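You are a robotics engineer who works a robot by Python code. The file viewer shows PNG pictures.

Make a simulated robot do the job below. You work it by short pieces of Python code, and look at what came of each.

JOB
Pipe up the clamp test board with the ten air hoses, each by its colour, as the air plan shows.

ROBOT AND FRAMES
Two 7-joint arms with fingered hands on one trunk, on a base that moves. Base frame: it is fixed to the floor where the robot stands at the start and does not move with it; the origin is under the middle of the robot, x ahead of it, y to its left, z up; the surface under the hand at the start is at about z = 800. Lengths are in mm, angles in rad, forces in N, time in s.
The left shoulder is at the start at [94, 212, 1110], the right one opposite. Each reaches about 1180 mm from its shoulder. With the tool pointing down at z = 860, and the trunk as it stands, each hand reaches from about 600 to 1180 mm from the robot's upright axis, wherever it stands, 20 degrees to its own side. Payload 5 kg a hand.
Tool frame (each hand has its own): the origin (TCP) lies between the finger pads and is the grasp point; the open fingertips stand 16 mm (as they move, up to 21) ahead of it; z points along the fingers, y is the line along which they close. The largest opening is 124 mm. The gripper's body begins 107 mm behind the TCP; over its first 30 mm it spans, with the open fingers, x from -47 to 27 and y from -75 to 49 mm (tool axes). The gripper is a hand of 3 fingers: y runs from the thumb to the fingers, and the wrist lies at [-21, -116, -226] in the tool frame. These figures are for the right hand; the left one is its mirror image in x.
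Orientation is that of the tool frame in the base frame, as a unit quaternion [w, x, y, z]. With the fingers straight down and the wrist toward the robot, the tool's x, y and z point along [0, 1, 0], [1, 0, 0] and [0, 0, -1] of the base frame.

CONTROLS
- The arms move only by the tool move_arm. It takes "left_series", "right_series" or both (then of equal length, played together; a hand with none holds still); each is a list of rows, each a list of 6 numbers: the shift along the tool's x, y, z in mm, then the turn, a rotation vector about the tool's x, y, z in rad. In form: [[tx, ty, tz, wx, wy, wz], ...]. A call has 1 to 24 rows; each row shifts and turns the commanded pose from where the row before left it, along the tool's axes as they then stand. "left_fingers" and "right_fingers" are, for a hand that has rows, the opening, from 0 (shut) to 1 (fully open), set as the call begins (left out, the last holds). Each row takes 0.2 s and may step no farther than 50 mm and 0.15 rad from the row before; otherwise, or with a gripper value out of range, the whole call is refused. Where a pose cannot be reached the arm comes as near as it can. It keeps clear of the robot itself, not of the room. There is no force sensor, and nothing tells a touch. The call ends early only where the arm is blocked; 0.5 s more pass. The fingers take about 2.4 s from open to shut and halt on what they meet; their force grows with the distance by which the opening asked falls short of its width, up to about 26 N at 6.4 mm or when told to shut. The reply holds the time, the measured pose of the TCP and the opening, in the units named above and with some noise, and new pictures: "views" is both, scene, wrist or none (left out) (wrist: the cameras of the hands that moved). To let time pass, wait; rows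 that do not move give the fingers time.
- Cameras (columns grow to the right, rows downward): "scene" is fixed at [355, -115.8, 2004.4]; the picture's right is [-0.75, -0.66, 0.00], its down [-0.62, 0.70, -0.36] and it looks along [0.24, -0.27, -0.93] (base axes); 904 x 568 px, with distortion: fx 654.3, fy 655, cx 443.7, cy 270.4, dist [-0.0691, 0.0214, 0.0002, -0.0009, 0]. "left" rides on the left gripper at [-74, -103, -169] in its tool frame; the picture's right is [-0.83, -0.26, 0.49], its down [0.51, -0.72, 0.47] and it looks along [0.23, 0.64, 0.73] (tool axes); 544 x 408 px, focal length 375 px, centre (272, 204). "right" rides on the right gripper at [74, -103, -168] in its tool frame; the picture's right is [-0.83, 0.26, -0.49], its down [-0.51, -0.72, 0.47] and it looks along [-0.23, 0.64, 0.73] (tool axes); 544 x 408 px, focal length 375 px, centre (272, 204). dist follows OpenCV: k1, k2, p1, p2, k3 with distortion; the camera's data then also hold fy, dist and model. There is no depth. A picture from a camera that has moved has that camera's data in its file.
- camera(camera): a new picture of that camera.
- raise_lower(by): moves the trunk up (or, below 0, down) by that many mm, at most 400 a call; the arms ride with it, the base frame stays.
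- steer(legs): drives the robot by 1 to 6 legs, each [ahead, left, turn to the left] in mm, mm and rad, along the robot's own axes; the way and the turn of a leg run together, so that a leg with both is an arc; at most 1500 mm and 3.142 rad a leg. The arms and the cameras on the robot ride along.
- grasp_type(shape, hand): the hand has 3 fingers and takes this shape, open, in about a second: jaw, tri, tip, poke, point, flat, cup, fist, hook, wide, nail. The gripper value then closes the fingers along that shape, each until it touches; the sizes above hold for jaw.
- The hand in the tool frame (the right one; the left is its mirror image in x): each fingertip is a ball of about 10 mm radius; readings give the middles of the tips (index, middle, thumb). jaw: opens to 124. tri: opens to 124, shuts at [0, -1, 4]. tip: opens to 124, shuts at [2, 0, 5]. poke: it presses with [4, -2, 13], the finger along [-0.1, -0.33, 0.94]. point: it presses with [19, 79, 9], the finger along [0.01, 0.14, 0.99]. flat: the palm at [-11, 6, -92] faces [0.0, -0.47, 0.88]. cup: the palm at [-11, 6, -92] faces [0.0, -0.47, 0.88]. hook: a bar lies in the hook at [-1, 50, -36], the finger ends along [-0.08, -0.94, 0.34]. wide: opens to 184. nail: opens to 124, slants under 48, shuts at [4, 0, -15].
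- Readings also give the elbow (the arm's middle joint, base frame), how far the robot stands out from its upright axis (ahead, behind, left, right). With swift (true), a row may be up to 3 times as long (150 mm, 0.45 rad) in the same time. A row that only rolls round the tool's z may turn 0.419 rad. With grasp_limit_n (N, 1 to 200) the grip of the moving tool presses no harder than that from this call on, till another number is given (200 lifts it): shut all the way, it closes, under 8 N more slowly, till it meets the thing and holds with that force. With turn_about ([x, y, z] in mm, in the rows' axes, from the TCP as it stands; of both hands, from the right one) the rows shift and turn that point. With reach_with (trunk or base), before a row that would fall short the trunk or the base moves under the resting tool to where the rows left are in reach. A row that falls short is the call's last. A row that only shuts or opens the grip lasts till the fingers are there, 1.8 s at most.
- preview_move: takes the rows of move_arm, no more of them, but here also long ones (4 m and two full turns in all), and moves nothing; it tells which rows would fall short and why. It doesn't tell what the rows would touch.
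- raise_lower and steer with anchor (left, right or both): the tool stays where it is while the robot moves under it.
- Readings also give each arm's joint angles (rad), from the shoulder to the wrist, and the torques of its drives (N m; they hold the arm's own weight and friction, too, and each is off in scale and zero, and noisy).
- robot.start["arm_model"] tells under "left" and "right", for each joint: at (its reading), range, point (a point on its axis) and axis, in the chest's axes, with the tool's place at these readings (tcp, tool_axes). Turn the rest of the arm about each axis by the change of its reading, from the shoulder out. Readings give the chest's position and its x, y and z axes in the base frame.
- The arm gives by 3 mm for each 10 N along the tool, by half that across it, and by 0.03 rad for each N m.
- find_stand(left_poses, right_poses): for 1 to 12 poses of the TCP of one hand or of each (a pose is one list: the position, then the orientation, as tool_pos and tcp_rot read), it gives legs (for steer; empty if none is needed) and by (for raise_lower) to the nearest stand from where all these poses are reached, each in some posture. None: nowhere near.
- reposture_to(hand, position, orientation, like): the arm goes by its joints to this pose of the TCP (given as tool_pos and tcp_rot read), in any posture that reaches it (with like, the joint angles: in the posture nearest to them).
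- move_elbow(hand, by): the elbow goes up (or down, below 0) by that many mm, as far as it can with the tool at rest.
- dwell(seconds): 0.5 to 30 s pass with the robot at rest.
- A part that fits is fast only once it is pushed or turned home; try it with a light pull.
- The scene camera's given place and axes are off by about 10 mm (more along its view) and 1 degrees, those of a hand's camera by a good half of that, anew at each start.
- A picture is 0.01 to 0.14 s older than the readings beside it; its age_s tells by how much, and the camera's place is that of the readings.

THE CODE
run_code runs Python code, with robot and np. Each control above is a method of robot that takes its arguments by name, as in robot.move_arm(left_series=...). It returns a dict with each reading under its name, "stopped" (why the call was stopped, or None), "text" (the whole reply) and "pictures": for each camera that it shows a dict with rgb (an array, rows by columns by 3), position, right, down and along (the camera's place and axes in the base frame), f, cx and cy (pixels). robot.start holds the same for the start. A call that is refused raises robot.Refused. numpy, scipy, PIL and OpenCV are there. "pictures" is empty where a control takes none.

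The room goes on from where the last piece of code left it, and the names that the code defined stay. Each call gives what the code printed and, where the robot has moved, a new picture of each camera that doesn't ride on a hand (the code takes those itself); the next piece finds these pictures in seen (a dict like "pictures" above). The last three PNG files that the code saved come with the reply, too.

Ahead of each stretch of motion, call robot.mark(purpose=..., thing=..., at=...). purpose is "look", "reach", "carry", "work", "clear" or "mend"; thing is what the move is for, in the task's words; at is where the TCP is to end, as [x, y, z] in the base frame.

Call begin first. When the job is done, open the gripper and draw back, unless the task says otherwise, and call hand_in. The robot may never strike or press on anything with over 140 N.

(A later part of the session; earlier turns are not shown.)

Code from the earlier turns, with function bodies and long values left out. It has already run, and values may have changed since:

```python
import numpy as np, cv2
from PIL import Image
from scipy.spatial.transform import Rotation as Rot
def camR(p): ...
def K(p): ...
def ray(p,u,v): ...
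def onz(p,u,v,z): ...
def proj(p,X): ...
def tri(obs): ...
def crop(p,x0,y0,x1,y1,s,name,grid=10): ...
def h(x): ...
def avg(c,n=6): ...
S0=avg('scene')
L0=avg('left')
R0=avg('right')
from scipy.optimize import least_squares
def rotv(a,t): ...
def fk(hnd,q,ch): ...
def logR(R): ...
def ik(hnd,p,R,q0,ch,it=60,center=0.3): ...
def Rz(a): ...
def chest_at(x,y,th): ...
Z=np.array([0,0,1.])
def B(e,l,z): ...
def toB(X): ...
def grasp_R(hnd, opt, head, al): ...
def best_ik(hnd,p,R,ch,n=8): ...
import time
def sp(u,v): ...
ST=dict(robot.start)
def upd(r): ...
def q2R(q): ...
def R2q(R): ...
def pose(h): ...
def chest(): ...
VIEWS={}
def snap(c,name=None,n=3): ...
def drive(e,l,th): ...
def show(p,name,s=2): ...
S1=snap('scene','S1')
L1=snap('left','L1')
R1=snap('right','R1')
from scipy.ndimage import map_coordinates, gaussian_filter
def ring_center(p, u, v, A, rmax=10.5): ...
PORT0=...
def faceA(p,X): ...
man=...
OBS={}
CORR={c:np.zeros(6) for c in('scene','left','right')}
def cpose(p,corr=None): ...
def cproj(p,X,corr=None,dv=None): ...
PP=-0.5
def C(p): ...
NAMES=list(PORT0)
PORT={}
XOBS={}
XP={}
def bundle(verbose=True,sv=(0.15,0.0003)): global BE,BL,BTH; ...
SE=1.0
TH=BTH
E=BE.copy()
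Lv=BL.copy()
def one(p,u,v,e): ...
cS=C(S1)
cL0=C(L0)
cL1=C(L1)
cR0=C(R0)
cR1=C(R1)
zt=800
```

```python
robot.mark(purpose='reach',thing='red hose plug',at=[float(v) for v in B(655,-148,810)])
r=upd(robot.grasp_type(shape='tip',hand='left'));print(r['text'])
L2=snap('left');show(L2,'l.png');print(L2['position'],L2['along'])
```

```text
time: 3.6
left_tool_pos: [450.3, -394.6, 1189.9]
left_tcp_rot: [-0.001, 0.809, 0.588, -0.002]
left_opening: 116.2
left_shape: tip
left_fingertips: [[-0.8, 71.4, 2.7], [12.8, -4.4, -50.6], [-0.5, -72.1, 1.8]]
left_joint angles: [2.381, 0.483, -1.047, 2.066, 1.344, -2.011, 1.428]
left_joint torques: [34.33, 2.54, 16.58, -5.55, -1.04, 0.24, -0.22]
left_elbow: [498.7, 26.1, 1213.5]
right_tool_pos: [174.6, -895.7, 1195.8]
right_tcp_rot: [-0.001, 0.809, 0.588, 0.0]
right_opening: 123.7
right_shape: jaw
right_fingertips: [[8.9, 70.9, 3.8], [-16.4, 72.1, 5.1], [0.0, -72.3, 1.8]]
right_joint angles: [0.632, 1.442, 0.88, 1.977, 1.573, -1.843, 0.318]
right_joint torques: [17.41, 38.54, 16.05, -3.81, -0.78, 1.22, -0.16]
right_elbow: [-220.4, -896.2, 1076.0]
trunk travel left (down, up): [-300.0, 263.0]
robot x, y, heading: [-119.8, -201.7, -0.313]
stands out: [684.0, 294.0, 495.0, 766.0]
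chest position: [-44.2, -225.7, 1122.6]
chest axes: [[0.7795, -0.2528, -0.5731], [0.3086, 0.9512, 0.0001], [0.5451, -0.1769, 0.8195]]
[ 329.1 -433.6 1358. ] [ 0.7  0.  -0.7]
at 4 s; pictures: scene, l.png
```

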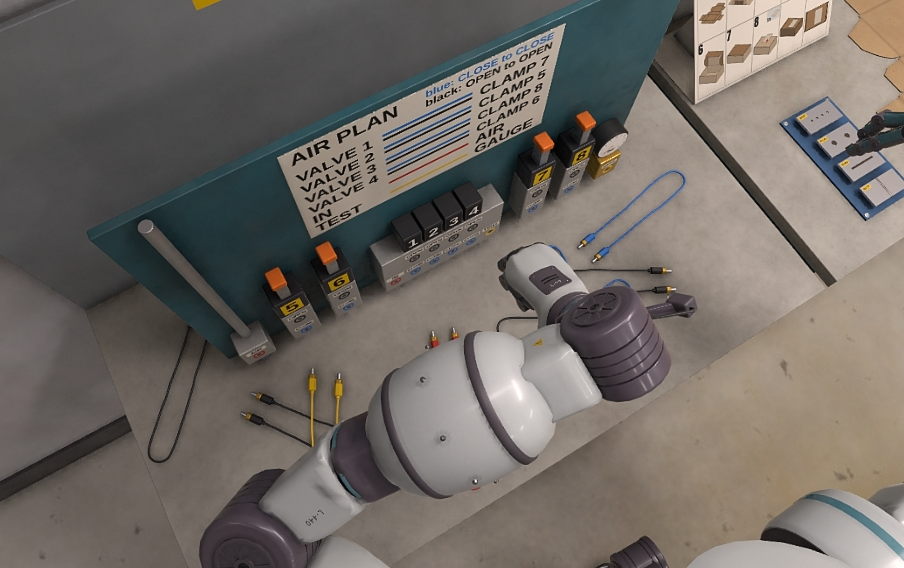

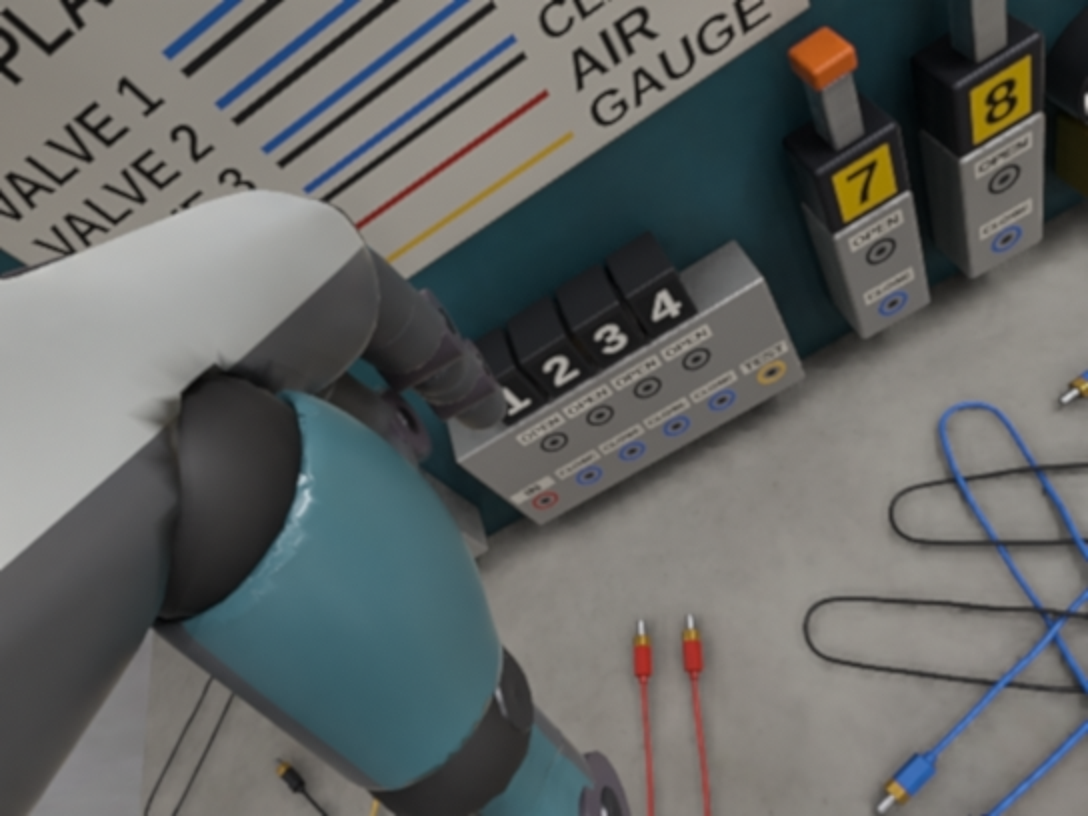

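```python
from scipy.spatial.transform import Slerp
MOUNT_S={'left':[],'right':[]}
def add_mount(p):
    MOUNT_S[p['cam']].append(np.r_[p['tR'].T@(p['position']-p['tp']),Rot.from_matrix(p['tR'].T@camR(p)).as_rotvec()])
for p in (L0,L1,L2,R0,R1): add_mount(p)
def path(p0,R0,wps,v=42,w=0.135,n=None,smooth=0,ease=True):
    ps=[p0]+[np.array(a,float) for a,b in wps];Rs=[R0]+[b for a,b in wps]
    seg=[max(np.linalg.norm(ps[i+1]-ps[i])/v,np.linalg.norm(logR(Rs[i].T@Rs[i+1]))/w,1e-3) for i in range(len(wps))]
    s=np.r_[0,np.cumsum(seg)];tot=s[-1]
    if n is None: n=int(np.ceil(tot+(1.0 if ease and tot>2 else 0)))
    n=max(n,1)
    wt=np.ones(n)
    if ease and n>3: wt[0]=0.6;wt[-1]=0.4
    t=np.clip(np.cumsum(wt)/wt.sum()*tot,0,tot)
    sl=Slerp(s,Rot.from_matrix(Rs));P_=np.stack([np.interp(t,s,[p[i] for p in ps]) for i in range(3)],1);RR=sl(t).as_matrix()
    for _ in range(smooth):
        Q=np.vstack([p0,P_]);P_[:-1]=0.25*Q[:-2]+0.5*Q[1:-1]+0.25*Q[2:]
    return list(zip(P_,RR))
def rows_of(p0,R0,poses):
    rows=[]
    for p,R in poses:
        rows.append([float(x) for x in np.r_[R0.T@(p-p0),logR(R0.T@R)]]);p0,R0=p,R
    return rows
def status(h):
    p,R=pose(h);print(h,'t',ST['time'],'B',toB(p).round(1),'open',ST[h+'_opening'],'tips',ST[h+'_fingertips'][0],ST[h+'_fingertips'][2],'q',ST[h+'_joint angles'],'elb',toB(ST[h+'_elbow']).round())
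def preview(h,wps,start=None):
    p0,R0=pose(h);r=robot.preview_move(**{h+'_series':rows_of(p0,R0,wps)});return r
AL=np.radians(45)
A1=onz(cS,434.5,345,807);T1=onz(cS,432.3,330,807);hd=np.arctan2(*(T1-A1)[[1,0]]);print(toB(A1),np.degrees(hd-TH))
Rg=grasp_R('left','A',hd,AL)
r=preview('left',[(A1+Z*60,Rg),(A1,Rg),(PORT['IN']-E*40,grasp_R('left','A',TH,AL))])
print({k:v for k,v in r.items()})
def findports(vn,names=None,thr=7,verbose=True):
    p=VIEWS[vn];c=C(p);H,W=p['rgb'].shape[:2];out=[]
    for k in (names or NAMES):
        X=PORT[k]
        if (X-c['position'])@c['along']<80: continue
        u=cproj(p,X)[0];A=faceA(c,X);m=np.abs(A).sum(1)*9
        if not(m[0]<u[0]<W-1-m[0] and m[1]<u[1]<H-1-m[1]): continue
        x,e=ring_center(p,u[0],u[1],A,rmax=10.0)
        im=p['rgb'].astype(float).mean(2);an=np.linspace(0,2*np.pi,24,endpoint=False)
        def rad(rr): d=(np.c_[np.cos(an),np.sin(an)]*rr)@A.T;return map_coordinates(im,[x[1]+d[:,1],x[0]+d[:,0]],order=1).mean()
        con=rad(4.5)-rad(0.5)
        ok=e<thr and con>8 and np.linalg.norm(np.linalg.solve(A,x-u))<7
        if ok: OBS[(vn,k)]=x
        out.append(f"{k}{'' if ok else '(x)'} {(x-u).round(1)} e{e:.1f} c{con:.0f}")
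    if verbose: print(vn,'; '.join(out))
VIEWS['L2']=L2;findports('L2');bundle(sv=(0.5,0.001))
```

```text
[ 656.5 -148.6  807. ] -21.7449098916746
{'stopped': None, 'text': 'every row is in reach\nleft fingertips at the last pose, as now bent (base frame): [[643.0, -429.0, 869.0], [635.0, -348.0, 921.0], [687.0, -292.0, 870.0]]', 'every row is in reach': '', 'left fingertips at the last pose, as now bent (base frame)': [[643.0, -429.0, 869.0], [635.0, -348.0, 921.0], [687.0, -292.0, 870.0]], 'pictures': {}}
L2 AIR(x) [-0.4 -0.5] e1.0 c0; 5C(x) [ 0.5 -1.3] e0.7 c0; 5O(x) [ 0.2 -0.4] e0.9 c0; 6C(x) [-5.1  3.7] e2.3 c0; 6O(x) [-5.2  4.6] e0.8 c-1; IN [-0.3  1. ] e2.7 c35; TEST [-0.1  1. ] e2.9 c42; 7C [-0.3  1.3] e2.2 c43; 7O [-0.2  1.4] e2.7 c49; 8C [-0.3  1.3] e3.2 c42; 8O [-0.3  1.5] e2.4 c47; 1C [-0.3  0.9] e2.4 c33; 1O [-0.1  0.9] e3.0 c43; 2C [-0.3  0.9] e2.5 c39; 2O [-0.1  1. ] e3.3 c45; 3C [-0.3  1. ] e2.5 c39; 3O [-0.1  1. ] e2.6 c46; 4C [-0.3  1. ] e2.8 c40; 4O [-0.2  1.1] e3.0 c50
S1 20 rms 0.07 max 0.24 TEST None
L0 3 rms 0.05 max 0.08 AIR [-0.2 -0.  -0.1  0.   0.5 -0.1]
R0 14 rms 0.05 max 0.13 7O [ 0.2  0.1  0.3  0.5 -0.8 -0.1]
L1 14 rms 0.04 max 0.14 IN [ 0.1  0.2 -0.2  0.6  0.1  0.1]
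R1 5 rms 0.05 max 0.11 8O [-0.2 -0.  -0.2 -0.3  0.9  0. ]
L2 14 rms 0.04 max 0.08 TEST [ 0.1 -0.3  0.3 -1.  -0.5 -0. ]
cost 10.191997253731756 159
scene [-6.63  6.75  5.52 15.11  4.46 -7.93] sd [4.43 4.98 3.7  3.64 3.15 2.99]
left [-1.55  0.42  1.09  5.67 13.09 -6.  ] sd [3.26 3.38 3.43 3.7  3.2  2.66]
right [ 1.73 -0.88 -1.25 -0.08  9.71  9.81] sd [3.48 3.45 3.55 3.7  2.91 2.43]
th -18.10765105217553 [784.3  871.85 931.95] [0.   4.39 3.93 3.82]
{'AIR': ((784.3), (136.9), (871.9)), '5C': ((784.4), (44.1), (871.9)), '5O': ((784.4), (44.1), (931.9)), '6C': ((784.2), (-41.1), (871.8)), '6O': ((784.2), (-41.1), (931.9)), 'IN': ((784.3), (-138.5), (871.8)), 'TEST': ((784.3), (-342.1), (871.8)), '7C': ((784.4), (-439.7), (871.9)), '7O': ((784.4), (-439.7), (932.0)), '8C': ((784.3), (-524.5), (871.8)), '8O': ((784.4), (-524.5), (931.9)), 'GAUGE': ((784.4), (-617.4), (871.9)), '1C': ((784.3), (-180.4), (871.9)), '1O': ((784.3), (-180.4), (931.9)), '2C': ((784.3), (-220.3), (871.9)), '2O': ((784.3), (-220.3), (931.9)), '3C': ((784.3), (-260.2), (871.9)), '3O': ((784.3), (-260.2), (932.0)), '4C': ((784.3), (-300.1), (871.9)), '4O': ((784.3), (-300.1), (932.0))}
at 6 s; pictures: scene
```

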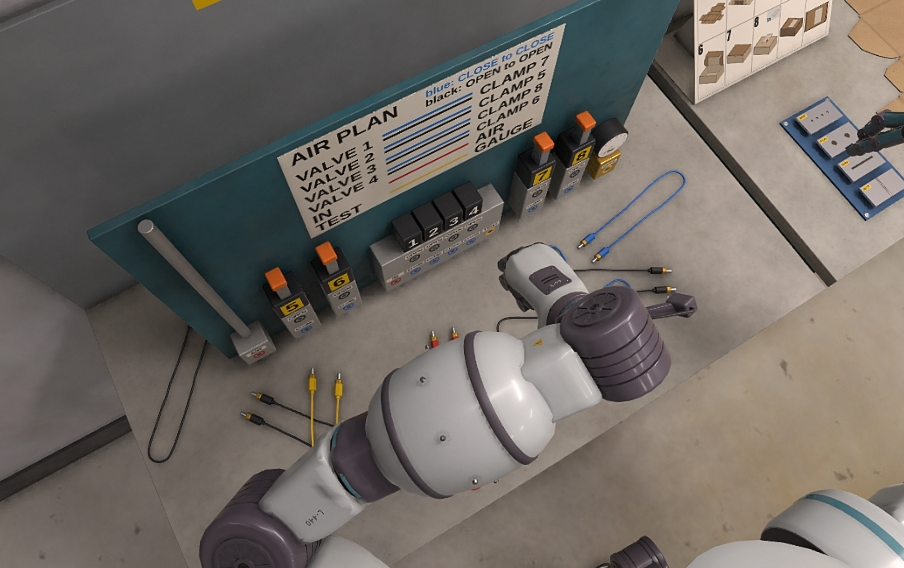

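```python
np.set_printoptions(precision=4)
for i in range(8):
    t0=time.time();r=robot.camera(camera='left');p=r['pictures']['left']
    c,e=ring_center(p,386,186,faceA(C(L2),PORT['TEST']))
    print(p['position'],p['along'],p['age_s'],c.round(2),round(time.time()-t0,2))
    if i>3: time.sleep(0.15)
np.set_printoptions(precision=1)
```

```text
[ 329.1 -433.6 1358. ] [ 0.6791  0.0224 -0.7337] 0.038 [385.23 185.68] 1.46
[ 329.1 -433.6 1358. ] [ 0.6791  0.0224 -0.7337] 0.044 [385.24 185.67] 0.51
[ 329.1 -433.6 1358. ] [ 0.6791  0.0224 -0.7337] 0.041 [385.21 185.7 ] 0.51
[ 329.1 -433.6 1358. ] [ 0.6791  0.0224 -0.7337] 0.037 [385.23 185.69] 0.52
[ 329.1 -433.6 1358. ] [ 0.6791  0.0224 -0.7337] 0.033 [385.22 185.68] 0.49
[ 329.1 -433.6 1358. ] [ 0.6791  0.0224 -0.7337] 0.022 [385.26 185.69] 0.61
[ 329.1 -433.6 1358. ] [ 0.6791  0.0224 -0.7337] 0.024 [385.23 185.68] 0.65
[ 329.1 -433.6 1358. ] [ 0.6791  0.0224 -0.7337] 0.047 [385.21 185.69] 0.61
at 9 s; pictures: none, as the robot has not moved
```

```python
CMD={h_:pose(h_) for h_ in('left','right')}
def move(plans,fing=None,**kw):
    # plans: {hand: list of absolute poses}; rows are taken from the commanded pose that I track
    n=max(len(v) for v in plans.values());r=None
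    for a in range(0,n,24):
        args=dict(kw)
        for h_,poses in plans.items():
            poses=list(poses)+[poses[-1]]*(n-len(poses));seg=poses[a:a+24]
            args[h_+'_series']=rows_of(*CMD[h_],seg)
            if fing and h_ in fing and a==0: args[h_+'_fingers']=float(fing[h_])
        r=upd(robot.move_arm(**args))
        for h_,poses in plans.items():
            poses=list(poses)+[poses[-1]]*(n-len(poses));CMD[h_]=poses[a:a+24][-1]
            p,R=pose(h_);d=toB(p-CMD[h_][0]);an=logR(R@CMD[h_][1].T)
            status(h_);print('   err',d.round(1),(toB(an)*1000).round(0))
            if r.get('stopped'): CMD[h_]=pose(h_)
        if r.get('stopped'): print(r['text']);break
    return r
def go(h_,wps,f=None,lim=None,**kw):
    return move({h_:path(*CMD[h_],wps,**kw)},None if f is None else {h_:f},**({} if lim is None else {'grasp_limit_n':lim}))
def mark(pu,th,p): robot.mark(purpose=pu,thing=th,at=[round(float(v),1) for v in p])
mark('reach','red hose plug',A1)
r=go('left',[(A1+Z*55,Rg)],f=0.22)
L3=snap('left','L3');show(L3,'l.png');findports('L3');add_mount(L3)
```

```text
left t 14.1 B [ 658.  -147.9  861.1] open 26.4 tips [-1.1, 22.7, 5.0] [0.0, -23.9, 4.0] q [1.939, 1.031, -1.457, 2.077, 1.646, -0.592, -1.311] elb [ 308.  377. 1050.]
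   err [ 1.4  0.7 -0.9] [-3. -4.  2.]
L3 TEST(x) [ 1.2 -0.7] e0.6 c0; 7C(x) [0.8 0.8] e0.9 c-0; 7O(x) [2.9 1.3] e0.6 c0; 8C(x) [-8.1 -5.2] e10.6 c-2; 8O(x) [2.7 0.2] e0.6 c0; GAUGE(x) [2.9 2.6] e0.6 c-0; 2C(x) [-0.2  4.6] e1.3 c-0; 2O(x) [2.6 0.4] e44.9 c52; 3C(x) [ 9.2 -9. ] e1.3 c-0; 3O(x) [ 0.8 -6.4] e2.5 c1; 4C(x) [ 3.9 -7.3] e0.8 c-1; 4O(x) [19.6 22.1] e1.0 c0
at 14 s; pictures: scene, l.png
```

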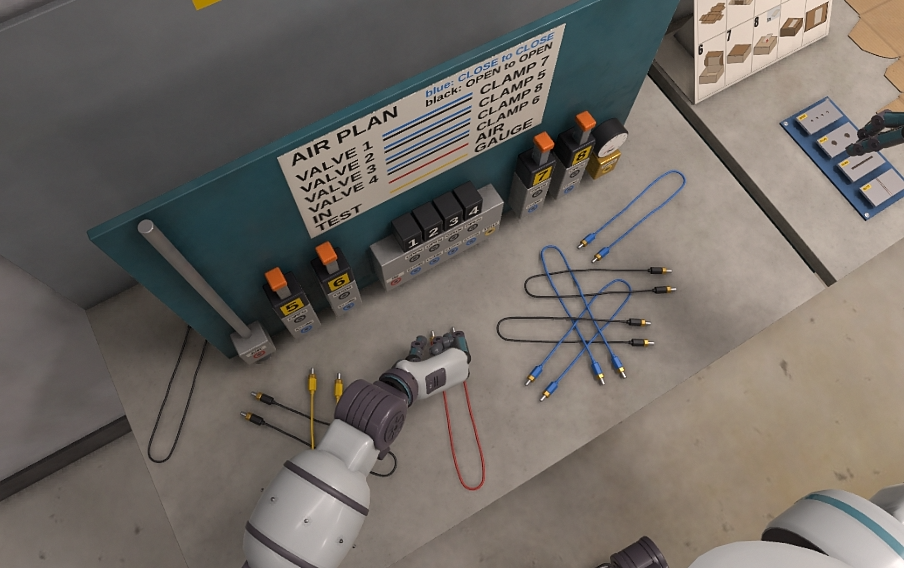

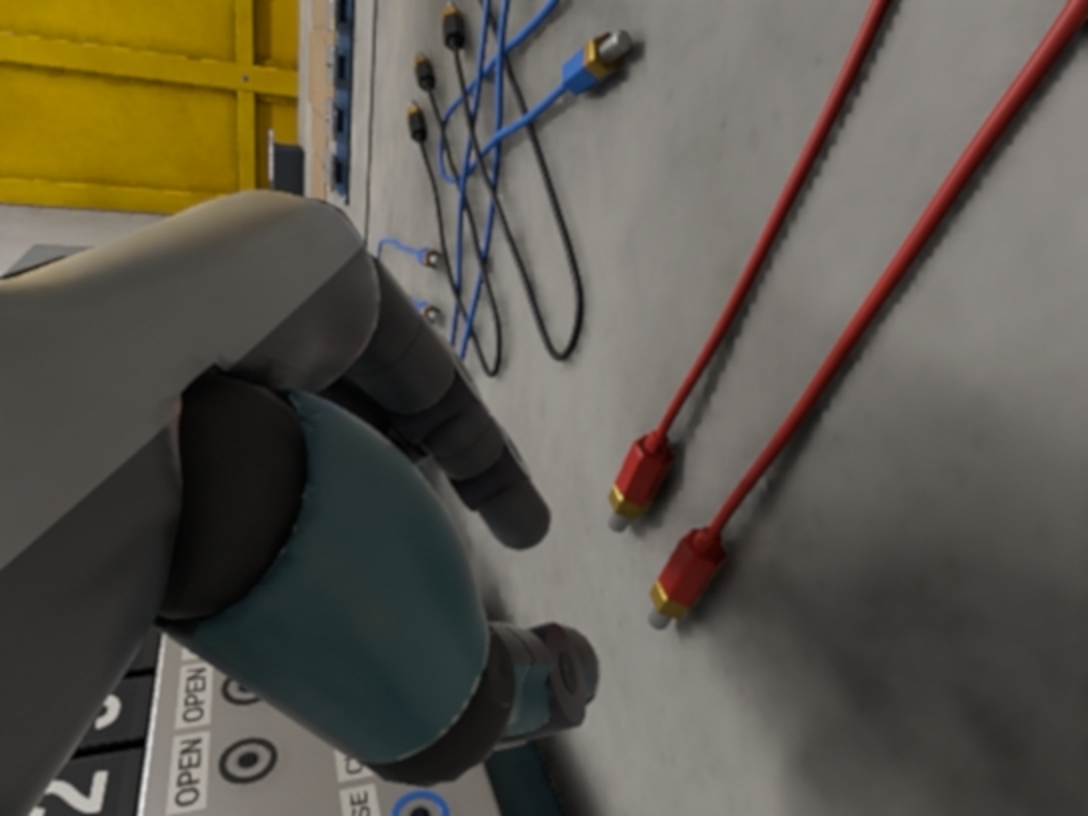

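```python
crop(L3,235,200,385,380,7,'c1.png')
crop(S0,415,315,475,365,16,'c2.png',grid=5)
crop(L2,305,295,365,350,16,'c3.png',grid=5)
print(cproj(L3,[PORT['1O'],PORT['2O'],PORT['1C']]))
```

```text
[[125.1 415.6]
 [124.6 369.8]
 [211.5 397.3]]
at 14 s; pictures: c1.png, c2.png, c3.png
```

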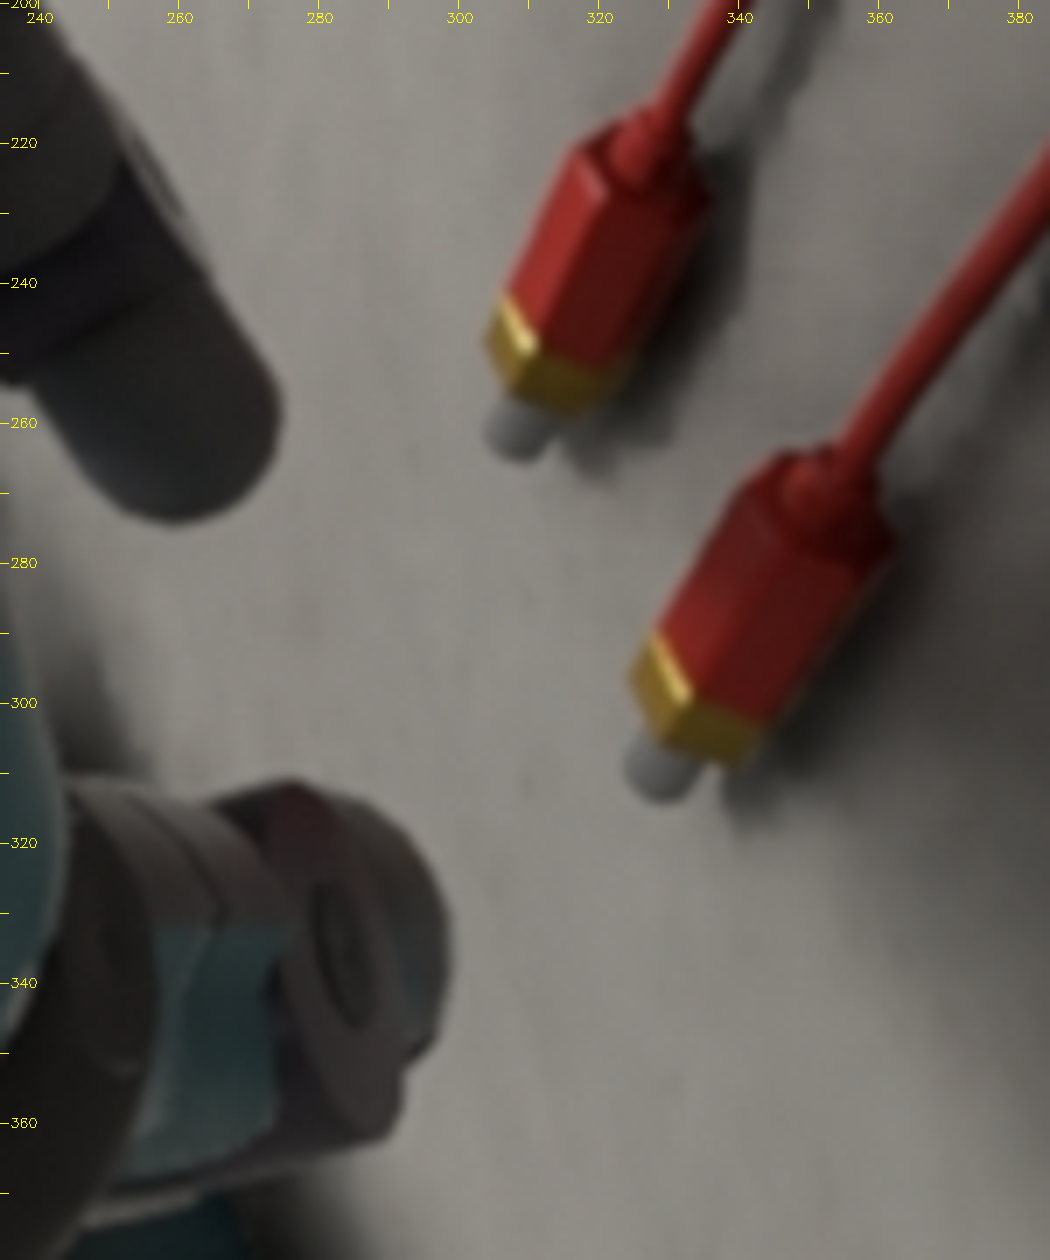

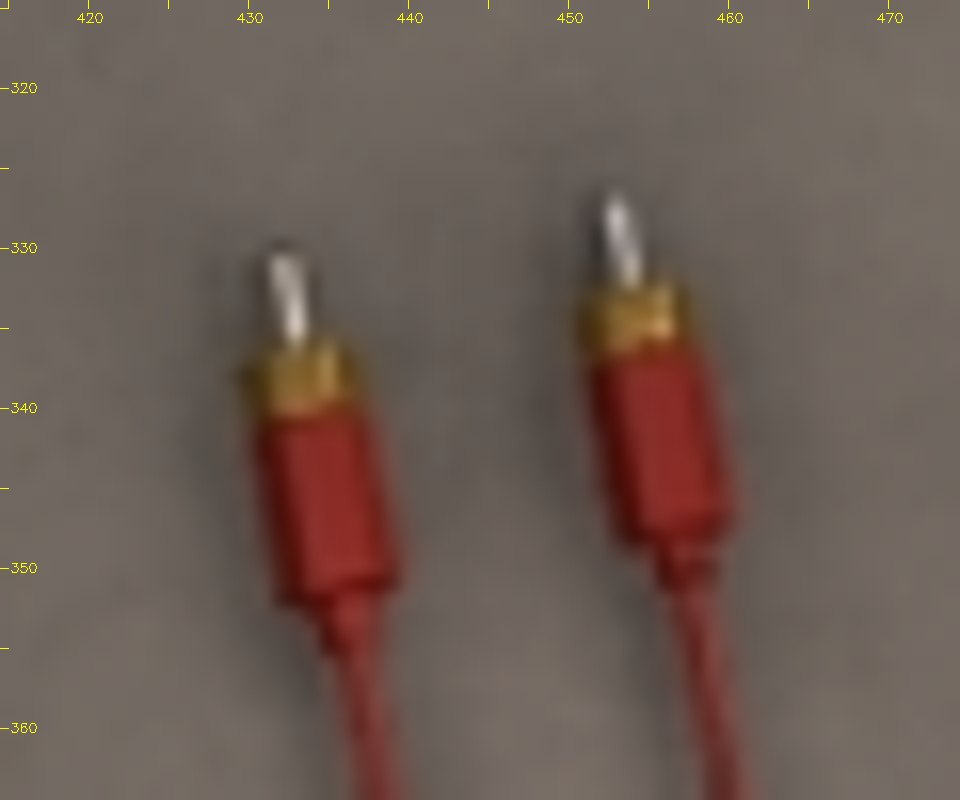

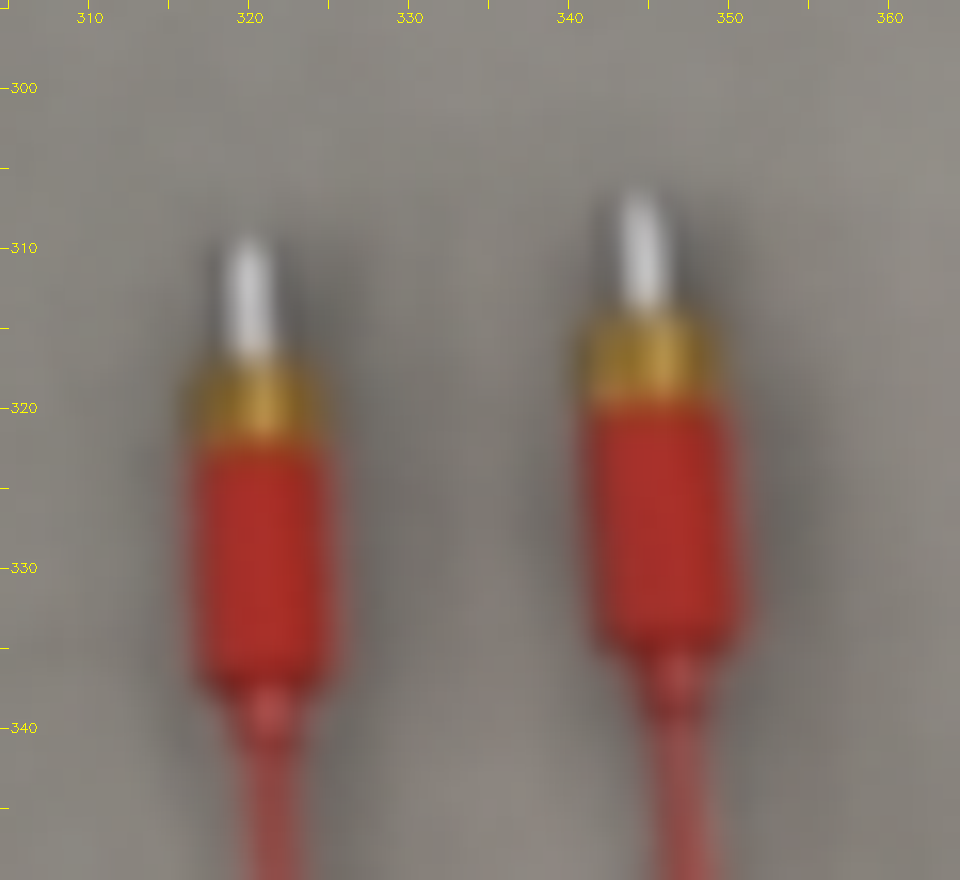

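```python
c,e=ring_center(L3,124,380,faceA(C(L3),PORT['2O']),10);print(c,e);OBS[('L3','2O')]=c
for k,l in {'r1t':[('L3',329.7,309),('S0',432.4,331.3),('L2',320,311.3)],'r2t':[('L3',309,260.8),('S0',453.1,328),('L2',344.5,308.3)]}.items():
    for v,a,b in l: XOBS[(v,k)]=np.array([a,b])
    XP[k]=tri([(C(VIEWS[v]),a,b) for v,a,b in l])[0]
for k in NAMES:
    if ('S1',k) in OBS and k in('AIR','IN','TEST','1C','4O','5O','6C'): OBS[('S0',k)]=OBS[('S1',k)]
bundle(sv=(0.5,0.0012));print({k:toB(v) for k,v in XP.items()})
crop(L3,90,320,280,408,6,'c1.png');print(cproj(L3,[PORT['3O'],PORT['2O'],PORT['1C'],PORT['2C']]))
crop(L3,190,0,330,170,7,'c2.png')
```

```text
[123.6 379.7] 6.006503795937391
S1 20 rms 0.07 max 0.22 TEST None
L0 3 rms 0.07 max 0.12 AIR [-0.2 -0.1 -0.  -0.1  0.7 -0.2]
R0 14 rms 0.04 max 0.1 7O [ 0.1  0.   0.2  0.6 -1.  -0.2]
L1 14 rms 0.04 max 0.14 IN [ 0.1  0.3 -0.1  0.8  0.   0.2]
R1 5 rms 0.05 max 0.1 8O [-0.1 -0.  -0.2 -0.3  1.   0. ]
L2 16 rms 0.07 max 0.21 r1t [ 0.1 -0.2  0.2 -0.9 -0.7  0. ]
L3 3 rms 0.04 max 0.08 r2t [-0.1 -0.  -0.1  0.1  0.2 -0.1]
S0 9 rms 0.14 max 0.35 r1t None
cost 12.162861884395504 181
scene [-7.95  4.5   3.05 17.18  4.07 -7.53] sd [3.27 3.9  3.32 3.21 2.73 2.43]
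left [-2.31 -3.08  1.73  7.77 12.44 -6.64] sd [2.6  1.67 2.43 3.42 3.08 2.35]
right [ 5.48 -2.52 -0.21  1.55 10.53  9.98] sd [1.76 2.58 2.8  3.46 2.73 2.1 ]
th -18.113290131050125 [789.35 872.98 933.09] [0.   1.61 3.37 3.29]
{'AIR': ((789.3), (137.1), (873.0)), '5C': ((789.4), (44.0), (873.0)), '5O': ((789.4), (44.0), (933.1)), '6C': ((789.2), (-41.4), (873.0)), '6O': ((789.2), (-41.4), (933.1)), 'IN': ((789.3), (-139.2), (873.0)), 'TEST': ((789.3), (-343.2), (873.0)), '7C': ((789.4), (-441.1), (873.0)), '7O': ((789.4), (-441.1), (933.1)), '8C': ((789.4), (-526.1), (873.0)), '8O': ((789.4), (-526.1), (933.1)), 'GAUGE': ((789.5), (-619.4), (873.0)), '1C': ((789.3), (-181.1), (873.0)), '1O': ((789.3), (-181.1), (933.1)), '2C': ((789.3), (-221.1), (873.0)), '2O': ((789.3), (-221.1), (933.1)), '3C': ((789.3), (-261.2), (873.0)), '3O': ((789.3), (-261.2), (933.1)), '4C': ((789.3), (-301.2), (873.0)), '4O': ((789.3), (-301.2), (933.1))}
{'r1t': array([ 689.36, -159.77,  804.36]), 'r2t': array([ 675.84, -197.53,  804.38])}
[[123.64 342.44]
 [123.86 379.61]
 [210.25 407.56]
 [200.75 365.94]]
at 14 s; pictures: c1.png, c2.png
```

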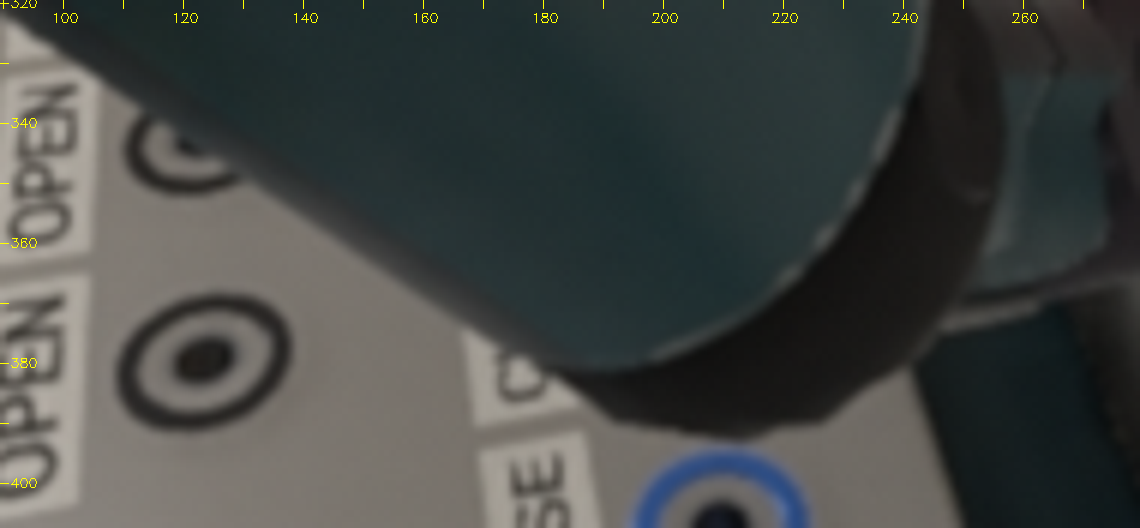

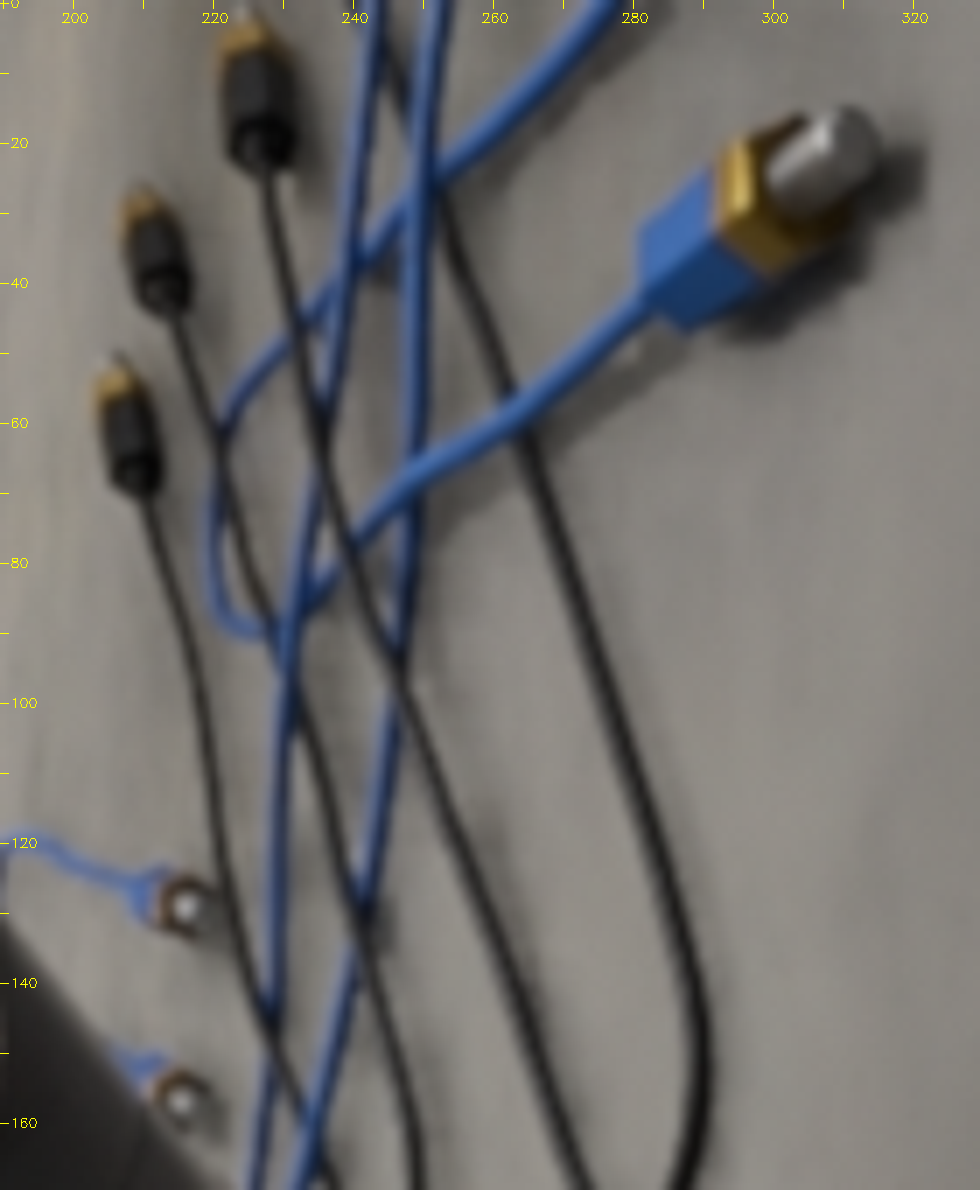

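```python
np.set_printoptions(precision=2)
print(np.array(MOUNT_S['left']),np.array(MOUNT_S['right']))
def mount(hn):
    a=np.array(MOUNT_S['left']);b=np.array(MOUNT_S['right'])
    mir=np.array([-1,1,1,1,-1,-1.])
    m=np.vstack([a,b*mir]).mean(0) if len(a)<8 or len(b)<8 else (a.mean(0) if hn=='left' else b.mean(0)*mir)
    if hn=='right': m=m*mir
    return m[:3],Rot.from_rotvec(m[3:]).as_matrix()
def tool_from_cam(p):
    t,R=mount(p['cam']);Rt=camR(p)@R.T;return p['position']-Rt@t,Rt
tp,tR=tool_from_cam(L3);print(tp,L3['tp'])
X=tp+L3['tips']@tR.T;print(cproj(L3,X), np.linalg.norm(X-L3['position'],axis=1))
tp,tR=tool_from_cam(L2);X=tp+L2['tips']@tR.T;print(cproj(L2,X))
a=crop(L2,215,170,275,230,10,None,5);b=crop(L2,425,375,485,408,10,None,5);c=crop(L2,505,175,544,215,10,None,5);d=crop(R1,0,130,60,180,10,None,5);e_=crop(S0,515,365,575,405,10,None,5);f=crop(S0,570,230,630,270,10,None,5)
def tile(ims,cols,name):
    H=max(i.shape[0] for i in ims);W=max(i.shape[1] for i in ims);rows=(len(ims)+cols-1)//cols
    o=np.zeros((H*rows,W*cols,3),np.uint8)
    for k,i in enumerate(ims): o[(k//cols)*H:(k//cols)*H+i.shape[0],(k%cols)*W:(k%cols)*W+i.shape[1]]=i
    Image.fromarray(o).save(name)
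tile([a,b,c,d,e_,f],3,'c1.png')
```

```text
[[ -74.01 -101.51 -169.7    -0.55   -0.85   -2.52]
 [ -75.12 -102.88 -169.52   -0.56   -0.85   -2.52]
 [ -74.82 -103.92 -167.54   -0.56   -0.85   -2.51]
 [ -74.47 -103.53 -169.32   -0.56   -0.85   -2.52]] [[  75.84 -100.36 -167.54   -0.56    0.85    2.52]
 [  74.56 -101.34 -170.3    -0.55    0.86    2.52]]
[ 580.77 -343.52  861.54] [ 579.7 -344.6  861.1]
[[256.49 260.78]
 [172.27 273.7 ]
 [275.55 335.42]] [226.53 172.78 204.11]
[[237.01 200.57]
 [181.69 279.21]
 [305.01 441.01]]
at 14 s; pictures: c1.png
```

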